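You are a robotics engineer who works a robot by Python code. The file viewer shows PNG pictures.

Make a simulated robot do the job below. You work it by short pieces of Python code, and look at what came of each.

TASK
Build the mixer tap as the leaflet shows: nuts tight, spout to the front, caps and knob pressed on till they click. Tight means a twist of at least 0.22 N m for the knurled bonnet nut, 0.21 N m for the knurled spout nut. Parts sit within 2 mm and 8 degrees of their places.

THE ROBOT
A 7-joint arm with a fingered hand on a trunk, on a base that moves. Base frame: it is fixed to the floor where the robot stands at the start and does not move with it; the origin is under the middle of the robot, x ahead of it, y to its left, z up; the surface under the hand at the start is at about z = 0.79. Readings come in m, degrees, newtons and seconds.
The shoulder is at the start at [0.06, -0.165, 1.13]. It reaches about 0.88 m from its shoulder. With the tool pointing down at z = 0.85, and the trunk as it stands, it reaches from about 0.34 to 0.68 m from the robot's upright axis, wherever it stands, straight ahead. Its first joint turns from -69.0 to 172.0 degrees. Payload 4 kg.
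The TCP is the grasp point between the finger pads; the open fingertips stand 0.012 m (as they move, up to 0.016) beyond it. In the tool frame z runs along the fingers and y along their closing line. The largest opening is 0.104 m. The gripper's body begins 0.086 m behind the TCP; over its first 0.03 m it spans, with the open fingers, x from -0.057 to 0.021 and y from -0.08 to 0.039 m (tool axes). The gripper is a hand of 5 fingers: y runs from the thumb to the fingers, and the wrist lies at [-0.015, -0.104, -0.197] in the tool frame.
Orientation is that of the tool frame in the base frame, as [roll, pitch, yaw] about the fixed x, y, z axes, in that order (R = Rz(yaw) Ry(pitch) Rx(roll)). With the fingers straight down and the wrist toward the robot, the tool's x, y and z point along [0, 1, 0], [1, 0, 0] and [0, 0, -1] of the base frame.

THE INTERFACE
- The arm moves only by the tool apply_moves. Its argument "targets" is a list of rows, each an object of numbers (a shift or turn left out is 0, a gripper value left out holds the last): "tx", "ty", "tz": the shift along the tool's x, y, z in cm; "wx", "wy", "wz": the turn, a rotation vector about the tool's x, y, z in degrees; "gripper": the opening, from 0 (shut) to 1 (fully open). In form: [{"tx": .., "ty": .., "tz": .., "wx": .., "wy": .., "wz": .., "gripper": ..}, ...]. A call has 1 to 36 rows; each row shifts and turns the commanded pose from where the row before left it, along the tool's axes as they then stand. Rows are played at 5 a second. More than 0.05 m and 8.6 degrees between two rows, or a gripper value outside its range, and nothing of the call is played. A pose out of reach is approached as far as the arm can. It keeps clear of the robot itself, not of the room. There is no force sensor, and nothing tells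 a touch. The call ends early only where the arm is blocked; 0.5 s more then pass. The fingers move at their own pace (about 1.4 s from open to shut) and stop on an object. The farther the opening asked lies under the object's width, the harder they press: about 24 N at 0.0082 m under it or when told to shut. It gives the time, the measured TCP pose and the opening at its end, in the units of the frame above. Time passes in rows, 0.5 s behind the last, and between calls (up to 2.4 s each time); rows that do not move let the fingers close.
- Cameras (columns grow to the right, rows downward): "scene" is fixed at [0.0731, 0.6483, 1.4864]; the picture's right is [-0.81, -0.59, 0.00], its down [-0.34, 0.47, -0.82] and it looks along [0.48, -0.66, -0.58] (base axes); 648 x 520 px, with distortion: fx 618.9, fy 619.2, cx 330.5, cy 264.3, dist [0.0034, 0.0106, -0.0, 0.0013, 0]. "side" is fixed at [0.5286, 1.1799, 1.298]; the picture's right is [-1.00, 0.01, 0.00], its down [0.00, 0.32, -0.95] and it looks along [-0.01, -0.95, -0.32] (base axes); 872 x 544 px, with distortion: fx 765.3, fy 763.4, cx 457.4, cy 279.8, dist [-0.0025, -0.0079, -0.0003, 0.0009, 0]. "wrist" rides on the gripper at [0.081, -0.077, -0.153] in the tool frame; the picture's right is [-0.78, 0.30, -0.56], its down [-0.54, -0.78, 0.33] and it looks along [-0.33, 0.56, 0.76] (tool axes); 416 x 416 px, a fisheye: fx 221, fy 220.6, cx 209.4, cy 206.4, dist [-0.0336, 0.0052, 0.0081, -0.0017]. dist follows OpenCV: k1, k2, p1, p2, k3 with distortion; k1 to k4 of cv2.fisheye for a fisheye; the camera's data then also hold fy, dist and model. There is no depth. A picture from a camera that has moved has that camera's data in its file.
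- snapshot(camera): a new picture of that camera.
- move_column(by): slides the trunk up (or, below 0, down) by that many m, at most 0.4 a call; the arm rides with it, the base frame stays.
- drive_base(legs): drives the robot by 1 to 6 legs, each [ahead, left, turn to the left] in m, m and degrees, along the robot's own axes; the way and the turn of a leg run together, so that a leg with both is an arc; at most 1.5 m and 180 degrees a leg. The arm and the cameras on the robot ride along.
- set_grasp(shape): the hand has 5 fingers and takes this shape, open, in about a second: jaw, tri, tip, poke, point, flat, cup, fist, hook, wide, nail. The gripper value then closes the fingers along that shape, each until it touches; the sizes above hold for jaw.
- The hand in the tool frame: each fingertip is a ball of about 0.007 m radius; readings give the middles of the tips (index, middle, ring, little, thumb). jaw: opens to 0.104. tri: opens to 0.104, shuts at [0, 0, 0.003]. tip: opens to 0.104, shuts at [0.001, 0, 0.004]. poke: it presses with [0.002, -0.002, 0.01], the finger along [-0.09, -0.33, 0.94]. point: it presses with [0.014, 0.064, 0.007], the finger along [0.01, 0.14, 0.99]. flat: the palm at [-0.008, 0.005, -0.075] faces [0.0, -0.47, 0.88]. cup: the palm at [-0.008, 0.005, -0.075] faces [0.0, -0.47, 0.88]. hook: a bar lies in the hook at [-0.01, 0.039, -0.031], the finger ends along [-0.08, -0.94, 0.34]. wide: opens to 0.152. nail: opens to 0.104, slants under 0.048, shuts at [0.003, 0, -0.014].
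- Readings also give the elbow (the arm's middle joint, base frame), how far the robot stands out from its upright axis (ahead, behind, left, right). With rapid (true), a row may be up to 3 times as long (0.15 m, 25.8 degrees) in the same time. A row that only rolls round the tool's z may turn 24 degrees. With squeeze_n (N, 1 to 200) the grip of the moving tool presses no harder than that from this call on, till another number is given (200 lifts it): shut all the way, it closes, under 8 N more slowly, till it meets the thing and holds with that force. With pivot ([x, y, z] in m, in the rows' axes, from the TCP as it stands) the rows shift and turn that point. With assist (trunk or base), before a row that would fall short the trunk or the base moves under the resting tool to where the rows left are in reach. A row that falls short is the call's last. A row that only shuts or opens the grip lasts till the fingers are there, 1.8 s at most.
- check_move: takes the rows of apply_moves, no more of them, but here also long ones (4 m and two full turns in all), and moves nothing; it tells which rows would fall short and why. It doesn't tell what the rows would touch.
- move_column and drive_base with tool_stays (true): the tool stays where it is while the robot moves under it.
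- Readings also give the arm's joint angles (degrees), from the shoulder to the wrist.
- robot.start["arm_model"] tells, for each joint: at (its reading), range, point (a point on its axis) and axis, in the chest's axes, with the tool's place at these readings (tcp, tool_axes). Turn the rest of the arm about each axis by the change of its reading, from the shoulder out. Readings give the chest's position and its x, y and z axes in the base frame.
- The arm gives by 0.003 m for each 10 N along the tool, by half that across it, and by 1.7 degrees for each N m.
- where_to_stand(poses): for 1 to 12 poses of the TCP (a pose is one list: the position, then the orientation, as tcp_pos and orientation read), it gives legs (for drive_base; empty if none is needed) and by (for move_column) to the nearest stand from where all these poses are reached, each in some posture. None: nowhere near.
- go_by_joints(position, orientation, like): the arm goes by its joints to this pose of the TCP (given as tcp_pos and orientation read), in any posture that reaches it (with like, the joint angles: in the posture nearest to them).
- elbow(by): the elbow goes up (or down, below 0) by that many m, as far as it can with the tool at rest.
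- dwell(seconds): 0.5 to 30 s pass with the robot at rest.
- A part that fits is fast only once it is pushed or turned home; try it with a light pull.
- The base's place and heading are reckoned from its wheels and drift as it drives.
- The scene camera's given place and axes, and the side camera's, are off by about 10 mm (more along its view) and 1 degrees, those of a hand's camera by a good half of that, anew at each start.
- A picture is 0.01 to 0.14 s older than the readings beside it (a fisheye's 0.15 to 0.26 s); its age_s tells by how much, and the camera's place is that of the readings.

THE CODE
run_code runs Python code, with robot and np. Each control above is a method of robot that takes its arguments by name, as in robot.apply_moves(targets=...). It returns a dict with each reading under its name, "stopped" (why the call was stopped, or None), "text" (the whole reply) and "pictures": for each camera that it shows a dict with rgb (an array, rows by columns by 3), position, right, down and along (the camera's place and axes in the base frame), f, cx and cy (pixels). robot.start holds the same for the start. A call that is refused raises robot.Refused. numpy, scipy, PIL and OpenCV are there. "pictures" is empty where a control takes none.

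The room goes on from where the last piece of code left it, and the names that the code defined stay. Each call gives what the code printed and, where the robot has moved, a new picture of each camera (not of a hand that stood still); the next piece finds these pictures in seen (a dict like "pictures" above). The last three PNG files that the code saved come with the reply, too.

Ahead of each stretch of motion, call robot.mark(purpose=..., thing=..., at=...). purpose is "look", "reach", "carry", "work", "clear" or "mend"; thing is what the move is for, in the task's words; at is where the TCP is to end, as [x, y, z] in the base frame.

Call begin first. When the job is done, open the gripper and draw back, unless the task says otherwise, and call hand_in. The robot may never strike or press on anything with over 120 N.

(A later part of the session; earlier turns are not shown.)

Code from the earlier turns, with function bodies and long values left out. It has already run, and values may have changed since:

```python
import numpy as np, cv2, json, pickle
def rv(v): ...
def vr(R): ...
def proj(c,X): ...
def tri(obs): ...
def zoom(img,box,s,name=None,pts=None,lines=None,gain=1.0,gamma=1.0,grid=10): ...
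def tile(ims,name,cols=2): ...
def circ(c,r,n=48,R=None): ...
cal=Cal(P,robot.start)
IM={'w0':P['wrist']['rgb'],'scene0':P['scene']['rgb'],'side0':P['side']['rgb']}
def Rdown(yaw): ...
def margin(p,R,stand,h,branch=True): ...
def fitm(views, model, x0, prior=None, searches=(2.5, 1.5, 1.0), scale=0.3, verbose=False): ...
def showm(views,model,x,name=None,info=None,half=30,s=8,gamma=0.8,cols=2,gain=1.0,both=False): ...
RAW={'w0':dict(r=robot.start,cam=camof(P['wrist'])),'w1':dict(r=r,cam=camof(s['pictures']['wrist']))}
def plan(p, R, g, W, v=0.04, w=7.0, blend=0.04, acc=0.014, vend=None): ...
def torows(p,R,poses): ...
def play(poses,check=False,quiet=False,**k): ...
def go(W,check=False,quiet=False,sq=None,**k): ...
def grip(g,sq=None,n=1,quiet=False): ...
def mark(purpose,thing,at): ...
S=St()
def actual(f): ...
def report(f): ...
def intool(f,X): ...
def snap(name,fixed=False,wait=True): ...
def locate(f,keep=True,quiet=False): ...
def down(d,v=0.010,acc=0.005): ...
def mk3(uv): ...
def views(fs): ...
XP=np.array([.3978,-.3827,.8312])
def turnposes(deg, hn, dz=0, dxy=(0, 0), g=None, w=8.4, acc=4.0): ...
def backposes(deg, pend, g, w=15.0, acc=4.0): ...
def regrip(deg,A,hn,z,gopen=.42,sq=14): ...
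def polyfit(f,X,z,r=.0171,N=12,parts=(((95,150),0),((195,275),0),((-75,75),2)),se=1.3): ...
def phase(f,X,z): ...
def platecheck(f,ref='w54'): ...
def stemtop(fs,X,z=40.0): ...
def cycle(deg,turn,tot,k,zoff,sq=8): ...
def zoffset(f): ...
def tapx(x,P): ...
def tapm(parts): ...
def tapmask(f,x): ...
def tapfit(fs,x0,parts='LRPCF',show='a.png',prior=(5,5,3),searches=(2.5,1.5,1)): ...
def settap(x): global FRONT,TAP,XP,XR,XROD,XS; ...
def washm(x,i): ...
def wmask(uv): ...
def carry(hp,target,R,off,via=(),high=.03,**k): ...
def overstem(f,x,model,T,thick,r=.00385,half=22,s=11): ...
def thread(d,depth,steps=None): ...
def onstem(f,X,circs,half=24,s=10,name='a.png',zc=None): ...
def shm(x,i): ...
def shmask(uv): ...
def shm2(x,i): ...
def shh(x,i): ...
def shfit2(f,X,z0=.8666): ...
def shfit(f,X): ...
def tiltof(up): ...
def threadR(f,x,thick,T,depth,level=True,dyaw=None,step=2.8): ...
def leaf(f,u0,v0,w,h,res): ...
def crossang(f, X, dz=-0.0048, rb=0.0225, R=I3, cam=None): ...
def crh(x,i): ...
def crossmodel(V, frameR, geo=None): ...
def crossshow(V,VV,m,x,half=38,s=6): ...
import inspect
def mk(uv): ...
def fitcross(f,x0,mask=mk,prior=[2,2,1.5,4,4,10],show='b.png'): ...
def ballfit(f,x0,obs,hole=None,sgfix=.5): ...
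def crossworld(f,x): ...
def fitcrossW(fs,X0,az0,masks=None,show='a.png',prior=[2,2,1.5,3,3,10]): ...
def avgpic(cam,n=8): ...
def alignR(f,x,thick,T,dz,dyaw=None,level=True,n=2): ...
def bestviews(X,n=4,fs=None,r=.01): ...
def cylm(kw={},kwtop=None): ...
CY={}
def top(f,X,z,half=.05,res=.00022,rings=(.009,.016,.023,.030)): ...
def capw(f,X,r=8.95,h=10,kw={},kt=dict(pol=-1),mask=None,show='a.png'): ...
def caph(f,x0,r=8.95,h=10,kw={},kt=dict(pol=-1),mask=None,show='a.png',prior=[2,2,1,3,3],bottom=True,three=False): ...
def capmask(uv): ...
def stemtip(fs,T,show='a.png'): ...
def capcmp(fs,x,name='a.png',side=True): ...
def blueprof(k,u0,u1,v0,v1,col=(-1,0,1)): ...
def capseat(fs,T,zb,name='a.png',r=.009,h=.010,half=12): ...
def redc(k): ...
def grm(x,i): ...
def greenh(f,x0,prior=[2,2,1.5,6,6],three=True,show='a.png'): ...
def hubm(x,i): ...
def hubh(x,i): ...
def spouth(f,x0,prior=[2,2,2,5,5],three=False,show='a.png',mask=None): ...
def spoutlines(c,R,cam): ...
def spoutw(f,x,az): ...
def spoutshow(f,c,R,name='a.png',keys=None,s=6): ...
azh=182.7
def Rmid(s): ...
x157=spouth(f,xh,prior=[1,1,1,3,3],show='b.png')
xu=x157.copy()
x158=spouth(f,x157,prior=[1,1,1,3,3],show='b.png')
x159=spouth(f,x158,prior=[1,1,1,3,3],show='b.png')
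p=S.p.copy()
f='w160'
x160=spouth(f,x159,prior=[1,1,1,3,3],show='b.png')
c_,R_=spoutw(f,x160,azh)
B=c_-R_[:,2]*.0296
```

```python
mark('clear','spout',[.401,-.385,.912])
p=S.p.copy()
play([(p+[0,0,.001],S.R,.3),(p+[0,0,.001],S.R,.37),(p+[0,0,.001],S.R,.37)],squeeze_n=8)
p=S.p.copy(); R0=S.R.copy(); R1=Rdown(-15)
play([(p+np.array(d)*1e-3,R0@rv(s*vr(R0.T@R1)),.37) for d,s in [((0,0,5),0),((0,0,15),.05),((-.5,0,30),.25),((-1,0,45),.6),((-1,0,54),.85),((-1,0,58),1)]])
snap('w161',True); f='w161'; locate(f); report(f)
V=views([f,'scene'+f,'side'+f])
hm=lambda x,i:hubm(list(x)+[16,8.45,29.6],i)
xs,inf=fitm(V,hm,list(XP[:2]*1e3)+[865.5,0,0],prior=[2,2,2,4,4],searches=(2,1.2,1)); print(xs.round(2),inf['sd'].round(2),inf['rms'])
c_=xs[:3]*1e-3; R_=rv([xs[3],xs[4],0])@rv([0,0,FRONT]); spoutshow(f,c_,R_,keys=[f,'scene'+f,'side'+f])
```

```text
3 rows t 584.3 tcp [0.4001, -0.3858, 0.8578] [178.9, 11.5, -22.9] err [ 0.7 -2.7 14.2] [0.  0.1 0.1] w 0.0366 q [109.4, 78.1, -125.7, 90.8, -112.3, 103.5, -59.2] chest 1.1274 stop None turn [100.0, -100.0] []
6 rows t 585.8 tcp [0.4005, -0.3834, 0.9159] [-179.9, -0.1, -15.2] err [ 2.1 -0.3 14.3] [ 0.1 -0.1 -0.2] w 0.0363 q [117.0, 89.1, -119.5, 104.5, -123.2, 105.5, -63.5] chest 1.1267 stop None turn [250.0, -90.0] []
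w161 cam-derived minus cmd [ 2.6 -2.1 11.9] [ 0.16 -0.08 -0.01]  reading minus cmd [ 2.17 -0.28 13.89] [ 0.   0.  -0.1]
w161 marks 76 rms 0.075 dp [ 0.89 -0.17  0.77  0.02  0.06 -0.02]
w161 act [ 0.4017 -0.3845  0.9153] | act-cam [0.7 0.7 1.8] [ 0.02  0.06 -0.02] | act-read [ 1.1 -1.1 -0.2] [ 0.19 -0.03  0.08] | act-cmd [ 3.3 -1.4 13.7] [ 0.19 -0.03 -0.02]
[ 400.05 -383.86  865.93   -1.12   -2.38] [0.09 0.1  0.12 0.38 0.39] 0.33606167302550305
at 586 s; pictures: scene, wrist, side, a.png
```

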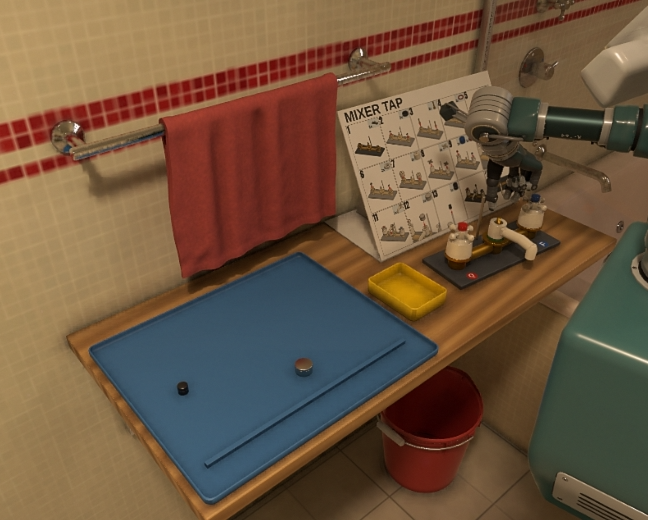

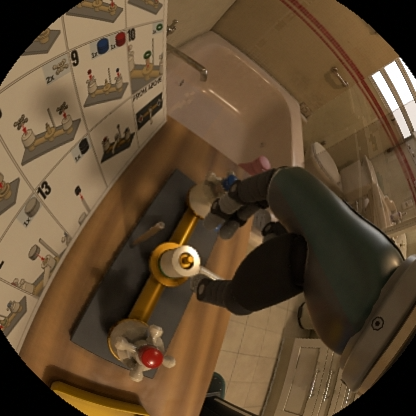

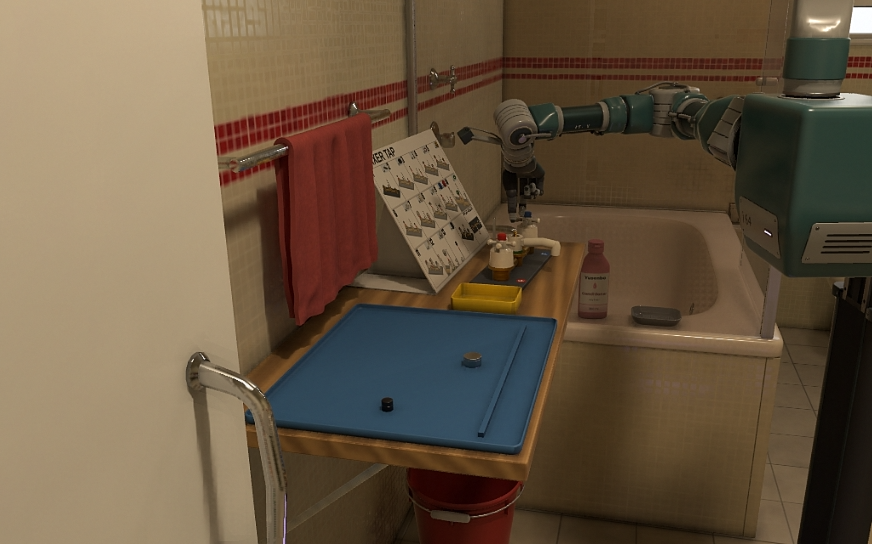

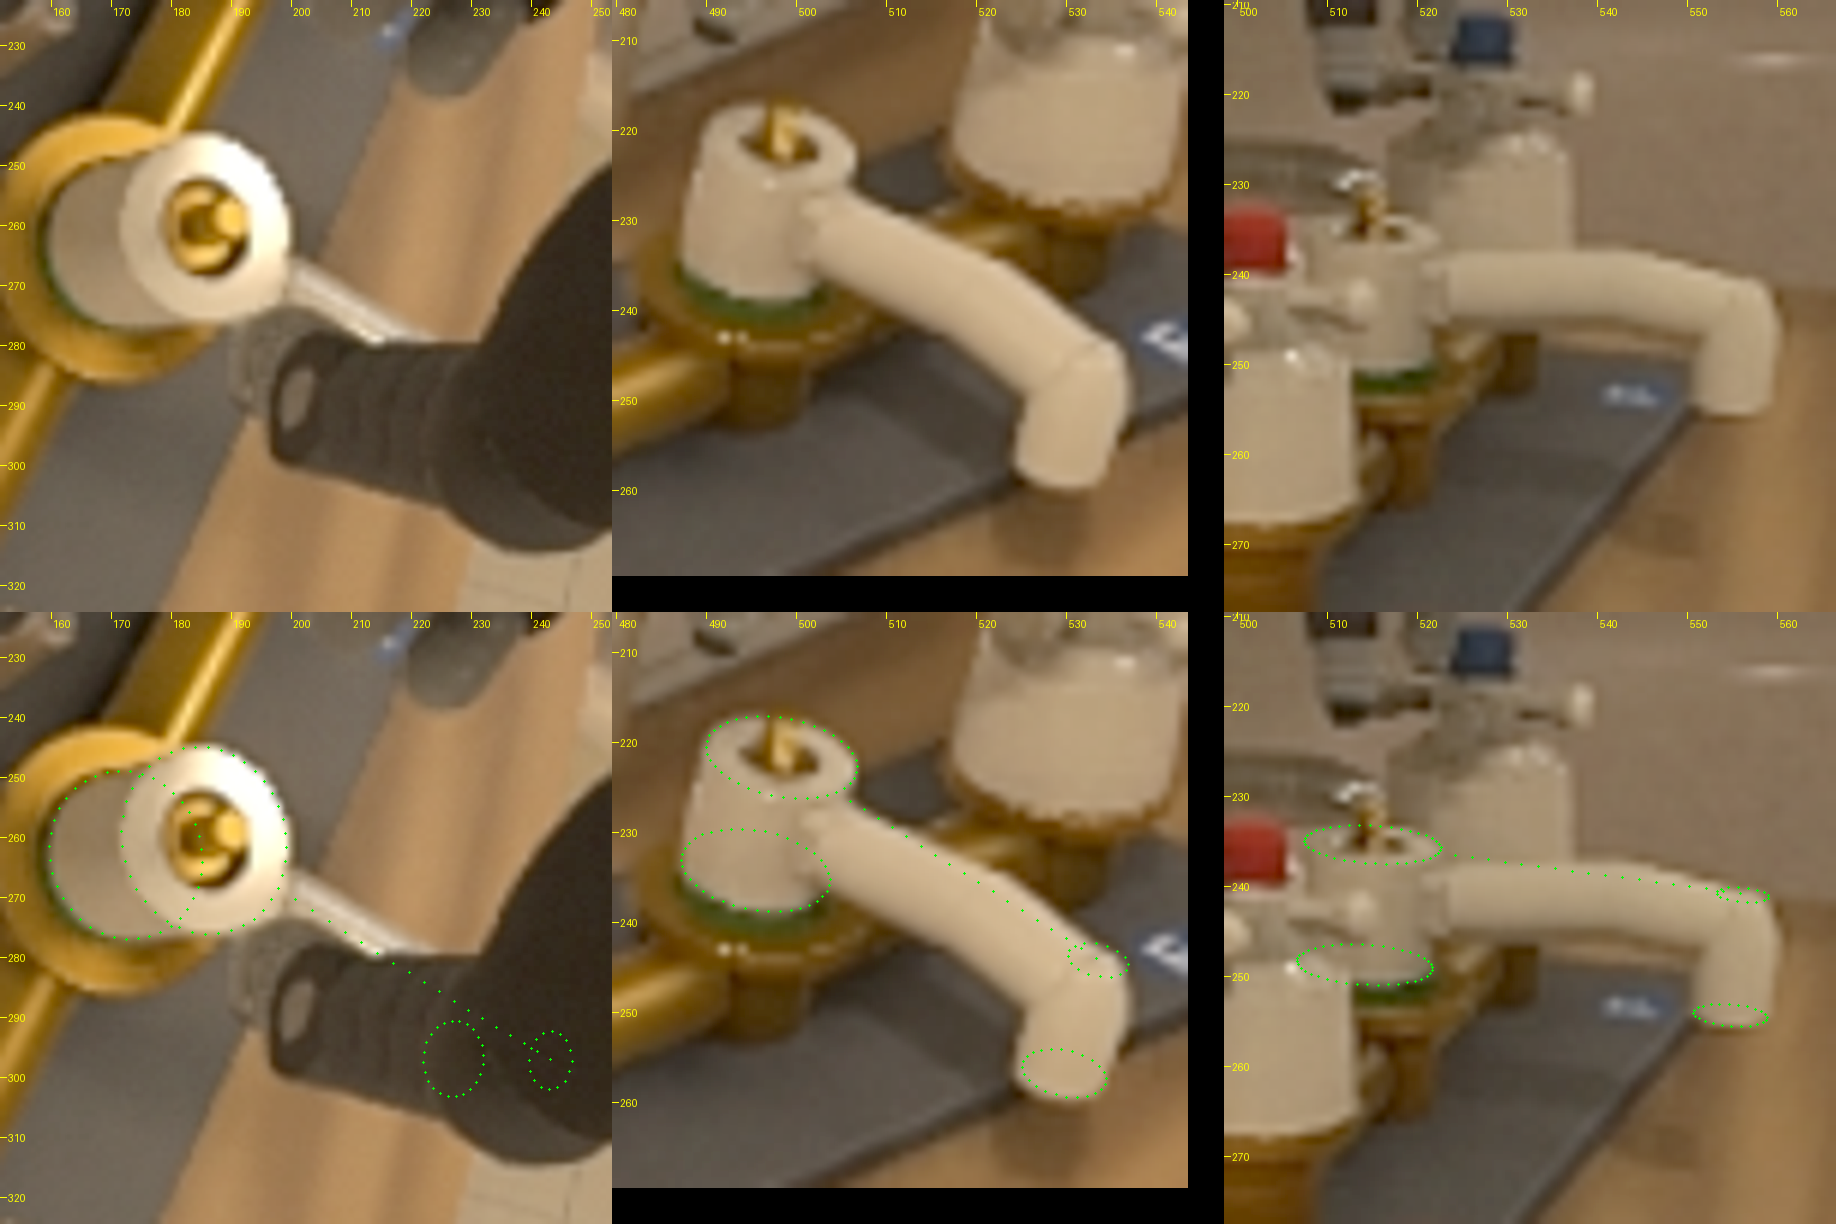

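```python
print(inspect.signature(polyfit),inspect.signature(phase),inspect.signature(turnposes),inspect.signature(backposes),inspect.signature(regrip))
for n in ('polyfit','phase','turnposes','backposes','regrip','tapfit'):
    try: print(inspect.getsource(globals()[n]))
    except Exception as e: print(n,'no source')
XN=cal.pts['snut'].copy(); print(XN,XROD)
IM['sceneA161']=avgpic('scene'); IM['sideA161']=avgpic('side')
ims=[]
for k in ['sceneA161','sideA161','w147','w148','w129','w153','w40','w96']:
    im,c=views([k])[0]; u=np.round(proj(c,XN-[0,0,.006])); h=15 if c['model']!='fisheye' else 28
    ims.append(zoom(im,(u[0]-h,u[1]-h,u[0]+h,u[1]+h),int(400/2/h),gamma=.65))
tile(ims,'a.png',4)
ims=[]
for k in ['sceneA161','sideA161','w127','w128','w138','w149','w151','w152','w157','w158','w160','w161']:
    im,c=views([k])[0]; u=np.round(proj(c,XROD)); h=14
    ims.append(zoom(im,(u[0]-h,u[1]-h,u[0]+h,u[1]+h),12,gamma=.65,lines=[proj(c,circ(XROD,.003,16)),proj(c,np.array([XROD-[0,0,z] for z in np.arange(0,.08,.004)]))]))
tile(ims,'b.png',4)
```

```text
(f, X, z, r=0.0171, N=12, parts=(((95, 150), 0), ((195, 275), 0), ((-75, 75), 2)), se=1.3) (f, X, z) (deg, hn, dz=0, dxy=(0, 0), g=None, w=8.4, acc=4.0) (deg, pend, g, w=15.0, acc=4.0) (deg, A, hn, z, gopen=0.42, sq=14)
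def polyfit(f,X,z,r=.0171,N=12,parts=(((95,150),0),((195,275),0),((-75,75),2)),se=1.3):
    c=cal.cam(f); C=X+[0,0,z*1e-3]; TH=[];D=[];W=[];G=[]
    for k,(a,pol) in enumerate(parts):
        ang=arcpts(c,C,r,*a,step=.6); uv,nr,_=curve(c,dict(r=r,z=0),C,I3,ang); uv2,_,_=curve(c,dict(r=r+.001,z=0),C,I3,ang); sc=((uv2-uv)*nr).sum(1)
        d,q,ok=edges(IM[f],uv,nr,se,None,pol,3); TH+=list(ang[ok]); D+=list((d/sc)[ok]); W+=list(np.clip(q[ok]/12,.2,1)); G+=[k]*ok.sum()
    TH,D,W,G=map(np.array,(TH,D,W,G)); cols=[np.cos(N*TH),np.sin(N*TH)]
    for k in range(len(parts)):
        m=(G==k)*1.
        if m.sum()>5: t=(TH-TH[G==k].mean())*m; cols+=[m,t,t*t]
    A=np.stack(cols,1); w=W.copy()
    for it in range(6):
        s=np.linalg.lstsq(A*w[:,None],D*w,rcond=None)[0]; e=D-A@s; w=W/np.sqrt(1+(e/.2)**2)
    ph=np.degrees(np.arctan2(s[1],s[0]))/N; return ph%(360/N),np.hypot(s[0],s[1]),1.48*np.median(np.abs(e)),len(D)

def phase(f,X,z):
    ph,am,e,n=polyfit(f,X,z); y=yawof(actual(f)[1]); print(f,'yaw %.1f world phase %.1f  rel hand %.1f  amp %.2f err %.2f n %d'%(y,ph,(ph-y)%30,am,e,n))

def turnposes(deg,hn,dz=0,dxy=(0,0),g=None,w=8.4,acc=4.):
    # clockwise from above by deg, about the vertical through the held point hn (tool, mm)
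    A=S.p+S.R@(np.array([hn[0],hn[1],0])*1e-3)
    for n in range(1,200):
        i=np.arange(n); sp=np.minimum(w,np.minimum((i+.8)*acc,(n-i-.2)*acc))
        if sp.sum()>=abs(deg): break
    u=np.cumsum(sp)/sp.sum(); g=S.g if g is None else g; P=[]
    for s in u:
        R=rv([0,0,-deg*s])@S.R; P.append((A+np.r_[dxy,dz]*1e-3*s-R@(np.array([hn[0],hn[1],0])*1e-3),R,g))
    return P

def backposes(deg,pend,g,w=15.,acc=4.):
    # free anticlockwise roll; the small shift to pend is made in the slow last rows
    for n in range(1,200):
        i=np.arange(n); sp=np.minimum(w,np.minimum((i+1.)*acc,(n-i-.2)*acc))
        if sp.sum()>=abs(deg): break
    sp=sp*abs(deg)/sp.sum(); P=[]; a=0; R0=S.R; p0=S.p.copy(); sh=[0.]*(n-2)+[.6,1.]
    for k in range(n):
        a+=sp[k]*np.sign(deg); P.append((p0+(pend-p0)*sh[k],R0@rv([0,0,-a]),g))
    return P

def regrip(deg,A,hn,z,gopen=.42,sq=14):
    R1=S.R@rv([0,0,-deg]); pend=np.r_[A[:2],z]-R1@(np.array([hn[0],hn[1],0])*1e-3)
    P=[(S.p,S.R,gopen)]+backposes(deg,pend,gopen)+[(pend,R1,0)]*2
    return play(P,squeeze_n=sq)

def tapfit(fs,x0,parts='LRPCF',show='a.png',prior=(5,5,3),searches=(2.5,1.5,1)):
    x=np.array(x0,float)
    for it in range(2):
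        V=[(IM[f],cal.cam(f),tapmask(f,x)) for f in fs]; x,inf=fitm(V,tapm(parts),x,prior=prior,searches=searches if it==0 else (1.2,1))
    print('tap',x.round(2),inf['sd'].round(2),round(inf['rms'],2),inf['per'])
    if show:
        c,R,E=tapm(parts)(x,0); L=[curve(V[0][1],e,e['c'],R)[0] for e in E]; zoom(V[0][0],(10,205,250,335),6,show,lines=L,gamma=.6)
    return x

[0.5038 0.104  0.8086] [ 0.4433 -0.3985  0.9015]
at 586 s; pictures: a.png, b.png
```

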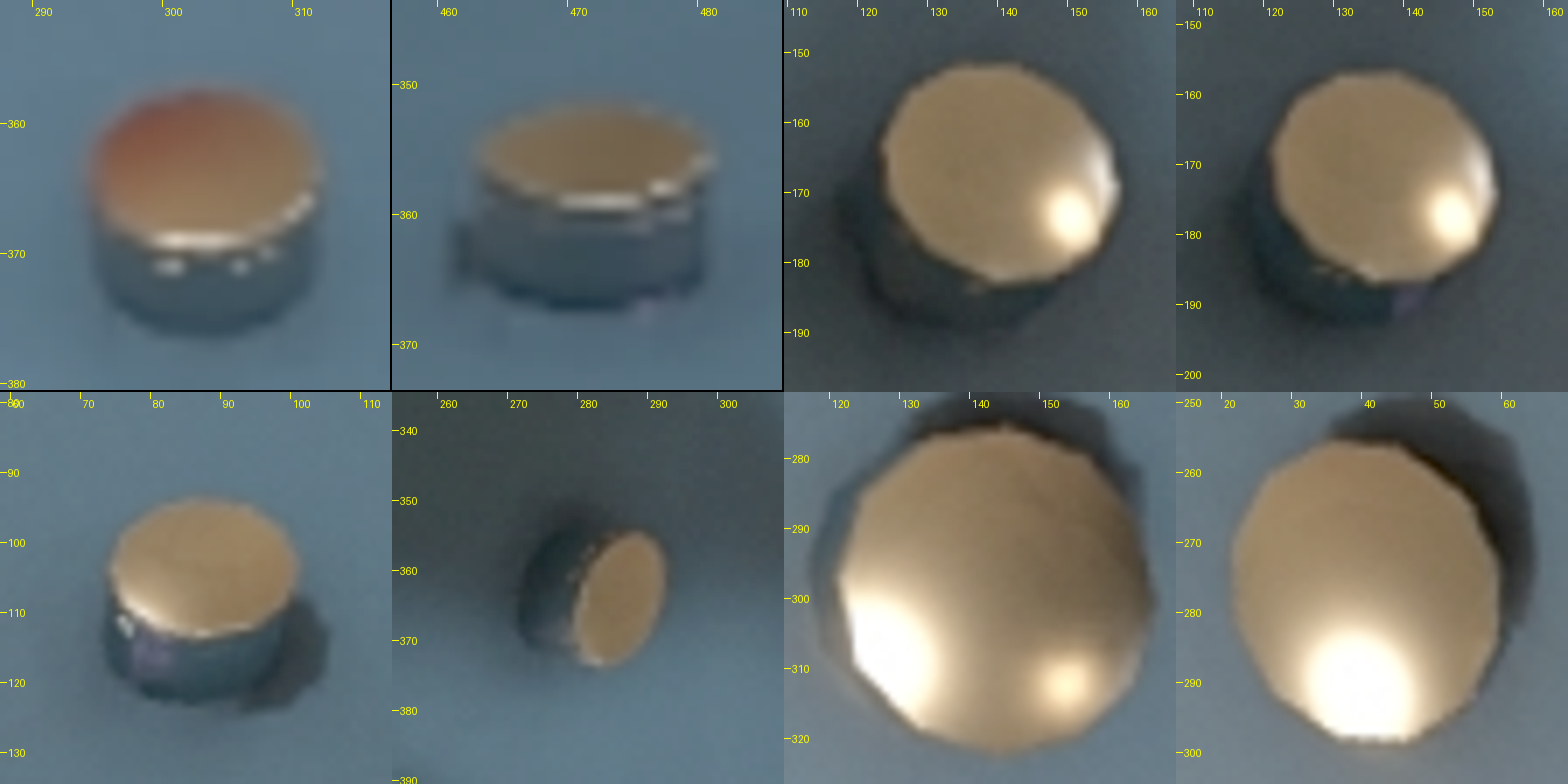

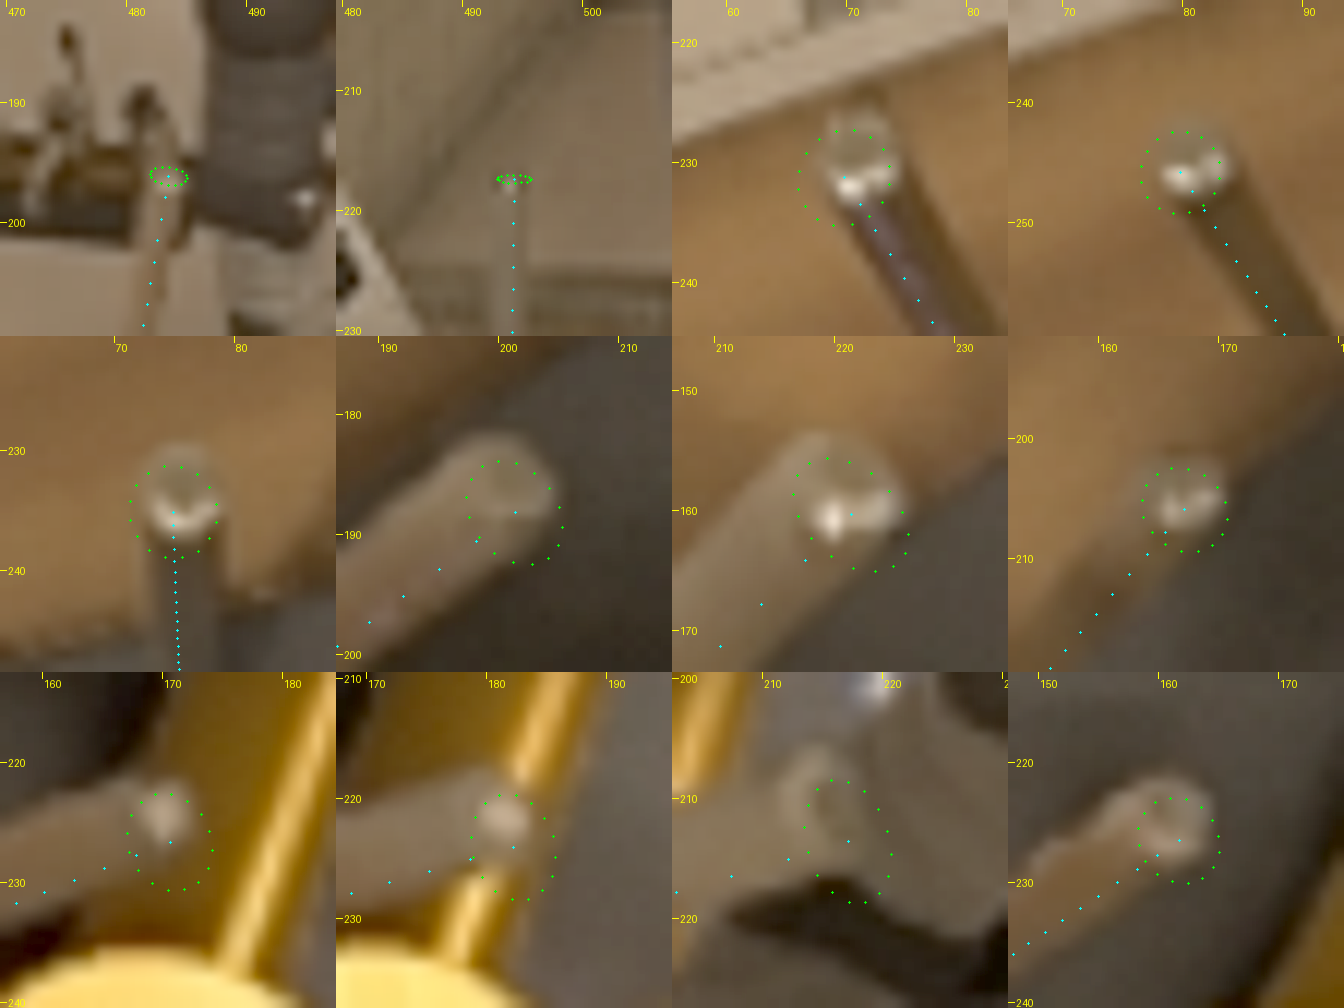

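```python
ob={'w127':(71.2,228.8),'w128':(80.4,244.2),'w138':(75.7,233.0),'w149':(201.0,186.0),'w151':(220.3,157.3),'w152':(166.8,204.2),'w157':(170.0,224.2),'w158':(181.6,221.6),'w160':(215.5,210.3),'w161':(161.4,224.7)}
T,e=tri([(cal.cam(k),v) for k,v in ob.items()]); print(T,np.array(e).round(1).tolist())
XROD=T.copy(); print('rod from post',(XROD-XP)*1e3,np.linalg.norm((XROD-XP)[:2]),np.degrees(np.arctan2(*(XROD-XP)[1::-1])))
fs=['sceneA161','sideA161','w147','w148','w129','w40','w96','w39']
V=views(fs); m=cylm(dict(),dict(pol=-1))
x,inf=fitm(V,m,[503.8,104,808.6,13,14.4],prior=[2,2,2,1,1],searches=(2,1.5,1)); print(x.round(2),inf['sd'].round(2),inf['rms'],'bottom',x[2]-x[4]); CY['snut']=x
tile(showm(V,m,x,half=26,s=7,gamma=.65),'a.png',4)
XN=x[:3]*1e-3
for k in ('w147','w148','w40','w96','w39'): print(k,polyfit(k,XN,0,r=x[3]*1e-3,parts=(((0,120),-1),((120,240),-1),((240,360),-1))))
# yaw range of the arm at the post
for y in range(-100,70,15): print(y,round(float(margin(np.r_[XP[:2],.877],Rdown(y),(0.0167,0.164,0),1.128)[0])),end='; ')
print(); print([(y,round(float(margin(XN,Rdown(y),(0.0167,0.164,0),1.128)[0]))) for y in range(-30,120,15)])
```

```text
[ 0.4443 -0.4     0.9015] [[-0.3, 0.3], [0.3, -0.2], [0.1, 0.1], [0.1, -0.3], [0.5, 0.4], [0.3, -0.3], [-0.4, 0.2], [-0.3, 0.1], [0.5, 0.4], [-0.4, -0.2]]
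rod from post [ 43.4624 -16.287   70.2693] 0.04641391235258315 -20.542884825885867
[503.89 103.99 808.81  13.6   14.94] [0.03 0.03 0.07 0.02 0.16] 0.36945280710986506 bottom 793.8699295332565
w147 (np.float64(11.099336484508711), np.float64(0.16421258689497195), np.float64(0.11936837770675615), 177)
w148 (np.float64(11.19817476909983), np.float64(0.1684455676752329), np.float64(0.11477982996138697), 168)
w40 (np.float64(12.188003927906744), np.float64(0.1550080299833809), np.float64(0.10482008030069381), 204)
w96 (np.float64(11.345853198774378), np.float64(0.18081708669986746), np.float64(0.09705446447394246), 204)
w39 (np.float64(12.372035270558193), np.float64(0.18184576542728714), np.float64(0.10020403065792595), 191)
-100 5; -85 4; -70 7; -55 7; -40 29; -25 33; -10 36; 5 35; 20 33; 35 32; 50 34; 65 34; 
[(-30, 19), (-15, 21), (0, 20), (15, 23), (30, 23), (45, 25), (60, 27), (75, 24), (90, 23), (105, 22)]
at 586 s; pictures: a.png
```

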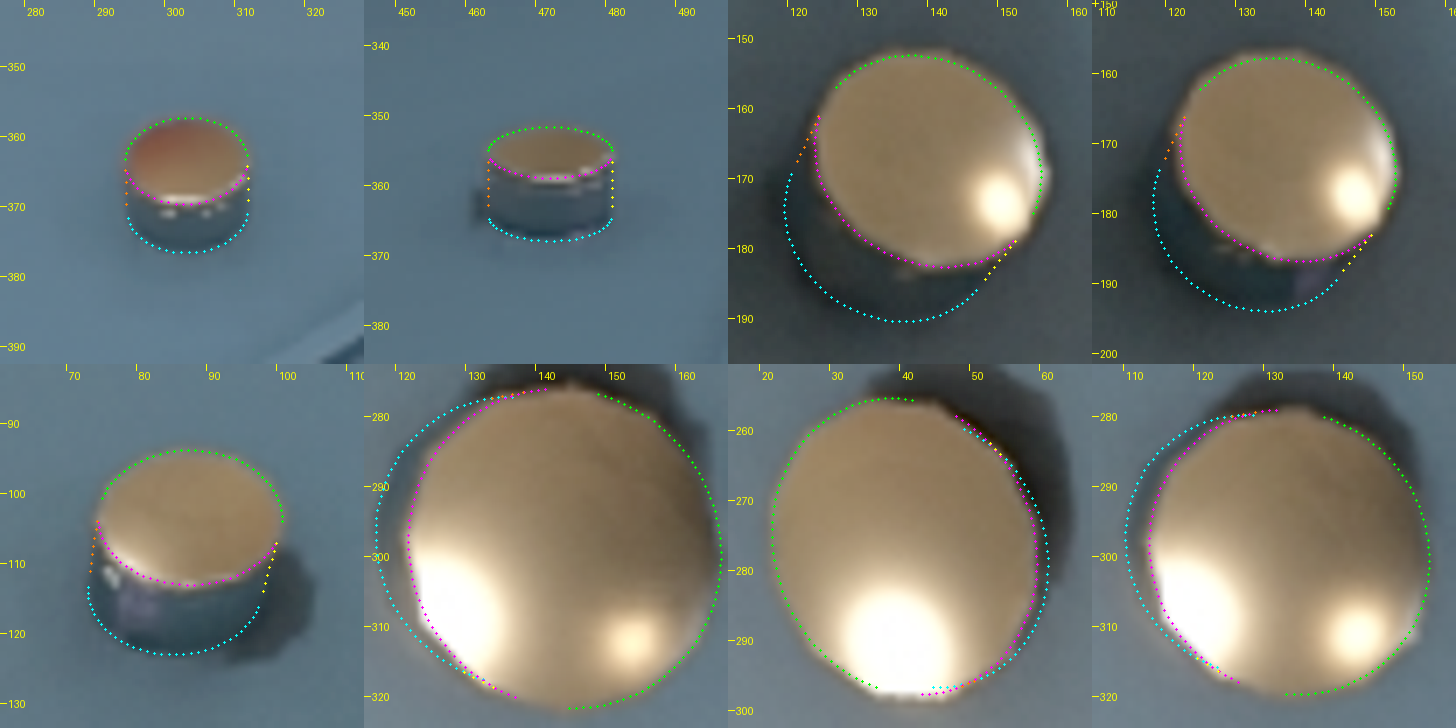

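```python
cal.pts['snut']=XN.copy(); Rn=Rdown(26.5); OFFM=np.array([2.8,-1.8,13.5])*1e-3
pg=np.r_[XN[:2],.8072]-Rn@np.array([-.2,-.8,0])*1e-3
mark('reach','spout nut',pg)
ph=pg+[0,0,.021]-OFFM
W=[(S.p+[0.003,.06,.018],Rdown(-9),.36),(np.array([.43,-.17,.915]),Rdown(6),.35),(ph+[-.005,-.03,.03],Rdown(25),.35),(ph,Rn,.35)]
c=robot.check_move(targets=torows(S.p,S.R,plan(S.p,S.R,S.g,W))); print(c['text'])
if 'every row' in c['text']:
    go(W)
    snap('w162',True); f='w162'; report(f); print(RAW[f]['r']['fingertips'])
    Xw=capw(f,XN,r=13.6,h=14.8); print('vs map',(Xw-XN)*1e3,'in tool',intool(f,Xw)*1e3)
```

```text
every row is in reach
fingertips at the last pose, as now bent (base frame): [[0.524, 0.084, 0.824], [0.508, 0.076, 0.824], [0.479, 0.098, 0.883], [0.469, 0.094, 0.89], [0.493, 0.127, 0.825]]
18 rows t 591.0 tcp [0.5041, 0.103, 0.8286] [-180.0, 0.1, 26.4] err [ 2.5 -2.2 13.9] [-0.   0.1 -0.1] w 0.0348 q [95.3, 20.5, -113.9, 106.9, -109.8, 100.0, -28.8] chest 1.1272 stop None turn [230.0, -110.0] []
w162 cam-derived minus cmd [ 3.73 -2.51 14.25] [0.06 0.24 0.04]  reading minus cmd [ 2.57 -2.06 13.9 ] [-0.04  0.09 -0.1 ]
w162 act [0.5048 0.1029 0.8288] | act-cam [-0.6  0.2 -0.2] [0. 0. 0.] | act-read [ 0.6 -0.2  0.2] [0.1  0.15 0.14] | act-cmd [ 3.2 -2.3 14.1] [0.06 0.24 0.04]
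[[0.0093, 0.0247, 0.0034], [-0.0092, 0.0255, 0.0037], [-0.0256, -0.007, -0.0551], [-0.0358, -0.0083, -0.0614], [-0.0006, -0.0249, 0.0029]]
cap [504.66 104.09 810.28] [0.17 0.35 0.62] 0.24 [(0, 0, 45, 0.02), (0, 1, 32, -0.05), (0, 2, 33, 0.13), (0, 3, 5, -0.04), (0, 4, 3, -0.4)]
vs map [0.7727 0.1047 1.4668] in tool [ 0.5    -1.0868 18.5006]
at 591 s; pictures: scene, wrist, side, a.png
```

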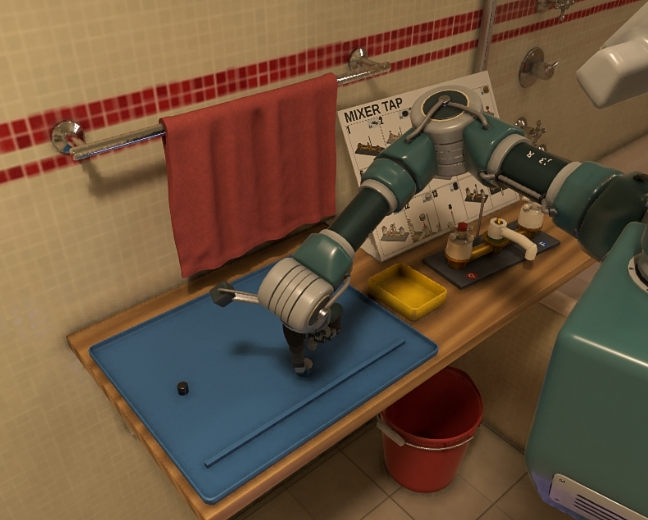

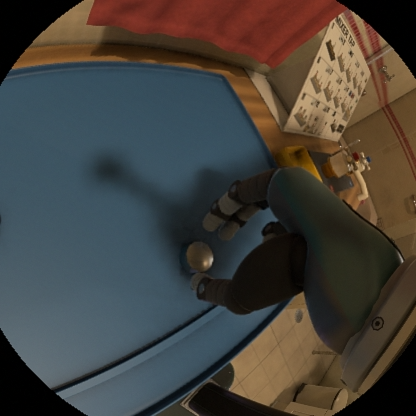

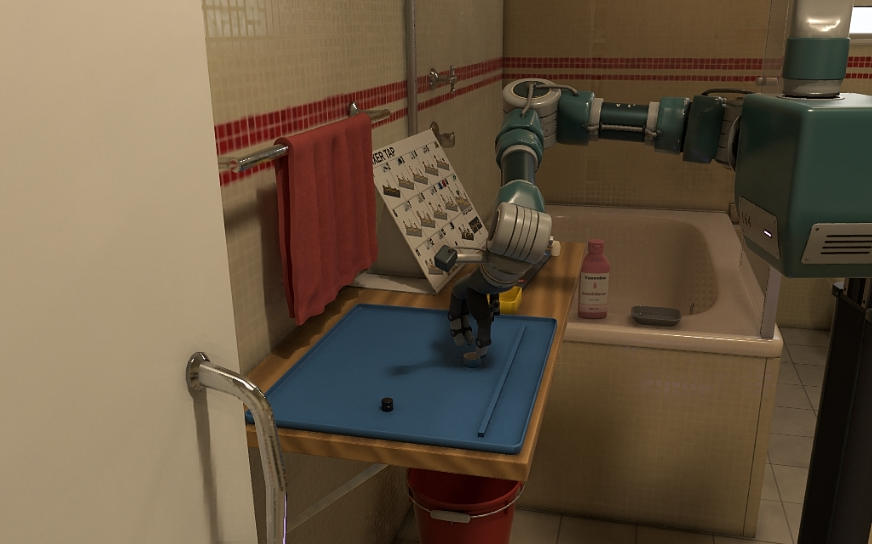

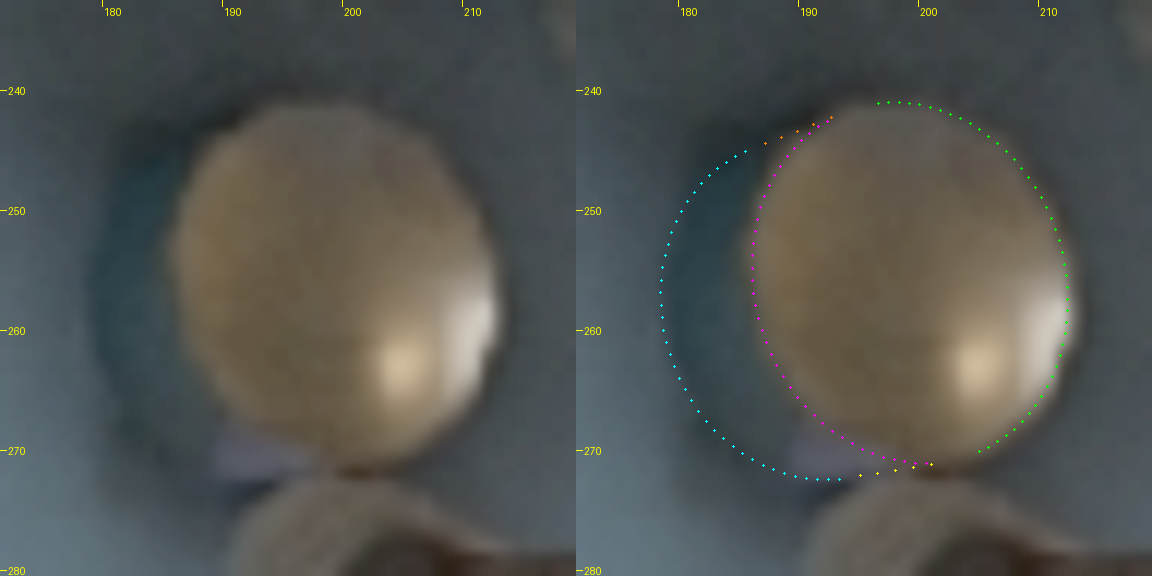

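```python
down([0.1,.2,21.4])
grip(0,sq=8,n=3)
snap('w163',True); f='w163'; report(f); print(RAW[f]['r']['fingertips'])
def nutmask(uv):
    P2=np.array([(190,272),(196,266.5),(204,265),(212,267),(218,270),(235,272),(235,295),(188,295)],np.float32)
    return np.array([cv2.pointPolygonTest(P2,(float(u[0]),float(u[1])),True)<-.8 for u in uv])
zt=(actual(f)[0][2]-.8089)*1e3
xn,mn=caph(f,[-.2,-.8,zt,0,0],r=13.65,h=14.8,mask=nutmask,prior=[2,2,.4,1.5,1.5],kw={},kt=dict(pol=-1))
```

```text
4 rows t 592.7 tcp [0.5054, 0.1042, 0.8068] [-180.0, 0.2, 26.4] err [ 3.6 -0.8 13.5] [-0.1  0.2 -0.1] w 0.0348 q [93.1, 19.7, -115.2, 105.5, -111.8, 98.6, -28.1] chest 1.1272 stop None turn [230.0, -110.0] []
3 rows t 594.0 tcp [0.5052, 0.1038, 0.8063] [-180.0, 0.2, 26.4] err [ 3.4 -1.2 13. ] [-0.1  0.2 -0.1] w 0.019 q [93.1, 19.8, -115.3, 105.5, -111.8, 98.5, -28.0] chest 1.1272 stop None turn [230.0, -110.0] []
w163 cam-derived minus cmd [ 3.71 -1.44 12.83] [0.02 0.27 0.01]  reading minus cmd [ 3.4  -1.23 13.  ] [-0.04  0.09 -0.1 ]
w163 act [0.5054 0.1037 0.8062] | act-cam [-0.2  0.1  0.1] [0. 0. 0.] | act-read [ 0.2 -0.1 -0.1] [0.07 0.18 0.11] | act-cmd [ 3.6 -1.3 12.9] [0.02 0.27 0.01]
[[0.0087, 0.0154, 0.0039], [-0.009, 0.017, 0.004], [-0.0252, -0.0066, -0.0609], [-0.036, -0.0079, -0.0672], [0.0002, -0.019, 0.0032]]
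held [-0.93  0.38 -2.4   0.24 -2.27] [0.37 0.32 0.64 0.88 0.61] 0.27 [(0, 0, 43, -0.02), (0, 1, 32, -0.02), (0, 2, 26, -0.24)]
at 594 s; pictures: scene, wrist, side, a.png
```

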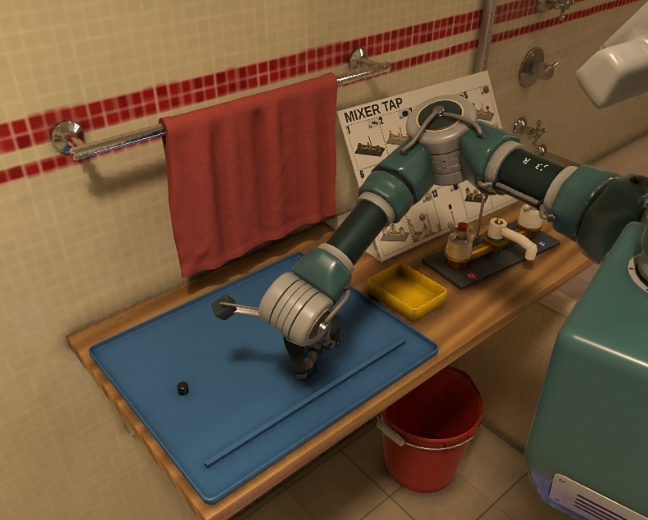

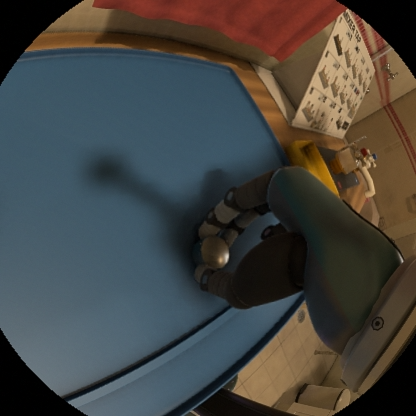

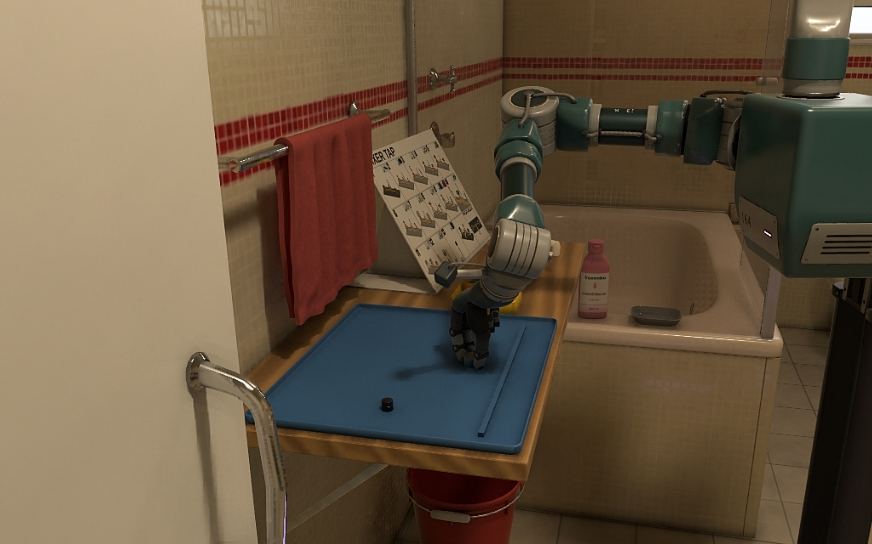

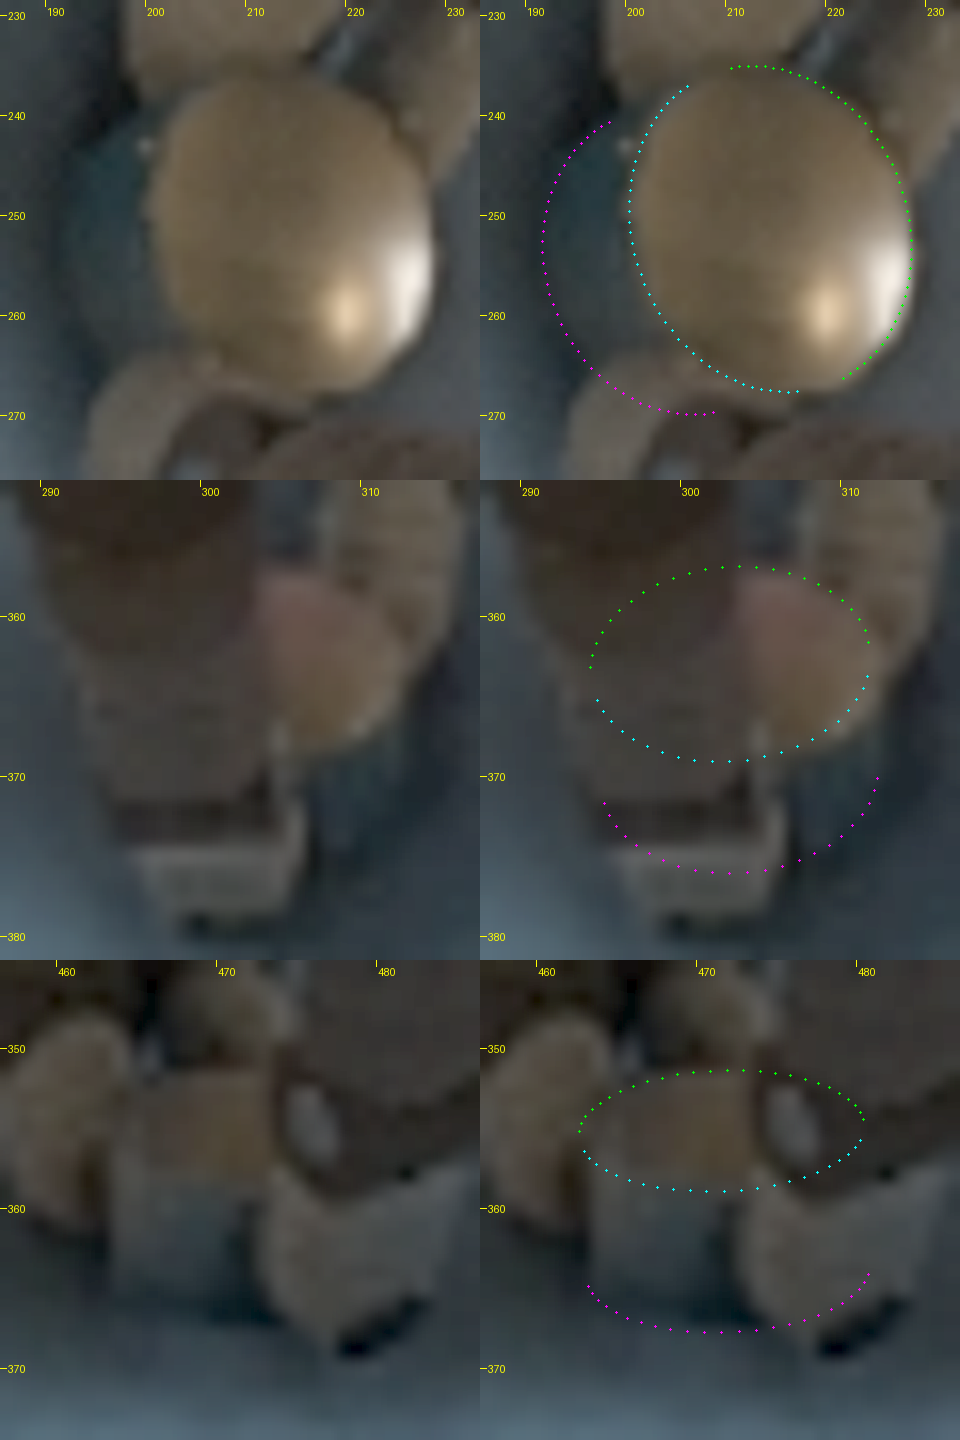

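```python
hp=np.array([-1.0,.2,12.3]); Rn=Rdown(34); OFFP=np.array([2.6,-2.0,13.5])*1e-3
tgt=np.r_[XP[:2],.8800]; p0=S.p.copy()
W=carry(hp,tgt,Rn,OFFP,via=[(p0+[0,-.005,.04],),(np.array([.43,-.17,.915]),Rdown(31)),(np.array([.398,-.34,.925]),Rn)],high=.028)
c=robot.check_move(targets=torows(S.p,S.R,plan(S.p,S.R,S.g,W,blend=.03))); print(c['text'])
if 'every row' in c['text']:
    mark('carry','spout nut',W[-1][0]+OFFP)
    go(W,blend=.03)
    snap('w164',True); f='w164'; locate(f); report(f); print(RAW[f]['r']['fingertips'])
    xn,mn=caph(f,[-.9,.2,-2.5,0,-1],r=13.65,h=14.8,mask=nutmask,prior=[1,1,.4,1.5,1.5],kw={},kt=dict(pol=0),show='b.png')
    overstem(f,xn,mn,np.r_[XP[:2],.8755],.0148,r=.0025)
```

```text
every row is in reach
fingertips at the last pose, as now bent (base frame): [[0.417, -0.39, 0.889], [0.404, -0.402, 0.889], [0.377, -0.391, 0.955], [0.368, -0.397, 0.96], [0.391, -0.367, 0.89]]
18 rows t 598.5 tcp [0.4038, -0.3845, 0.8928] [180.0, 0.1, 33.7] err [ 4.9 -3.5 14. ] [-0.1  0.1 -0.3] w 0.018 q [121.4, 106.3, -120.7, 113.0, -132.2, 77.7, -112.2] chest 1.1274 stop None turn [300.0, -40.0] []
w164 cam-derived minus cmd [ 4.59 -4.24 13.9 ] [-0.05  0.01 -0.22]  reading minus cmd [ 4.86 -3.4  14.1 ] [-0.06  0.08 -0.3 ]
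w164 marks 111 rms 0.05 dp [-0.97 -0.32 -0.14 -0.05  0.07 -0.07]
w164 act [ 0.4027 -0.3851  0.8927] | act-cam [-0.8  0.1 -0. ] [-0.05  0.07 -0.07] | act-read [-1.1 -0.7 -0.2] [-0.05 -0.01  0.01] | act-cmd [ 3.8 -4.1 13.9] [-0.1   0.08 -0.29]
[[0.0087, 0.0154, 0.0039], [-0.0096, 0.0156, 0.0038], [-0.0246, -0.0046, -0.0653], [-0.0372, -0.0055, -0.0696], [0.0002, -0.019, 0.0032]]
held [-0.32 -0.08 -3.5  -0.22 -2.4 ] [0.4  0.31 0.66 0.8  0.77] 0.28 [(0, 0, 49, 0.04), (0, 1, 36, -0.01), (0, 2, 28, -0.04)]
hole bottom - stem top [ 1.0689 -1.9366  5.884 ] axis [0.034  0.0282 0.999 ]
at 599 s; pictures: scene, wrist, side, b.png, a.png
```

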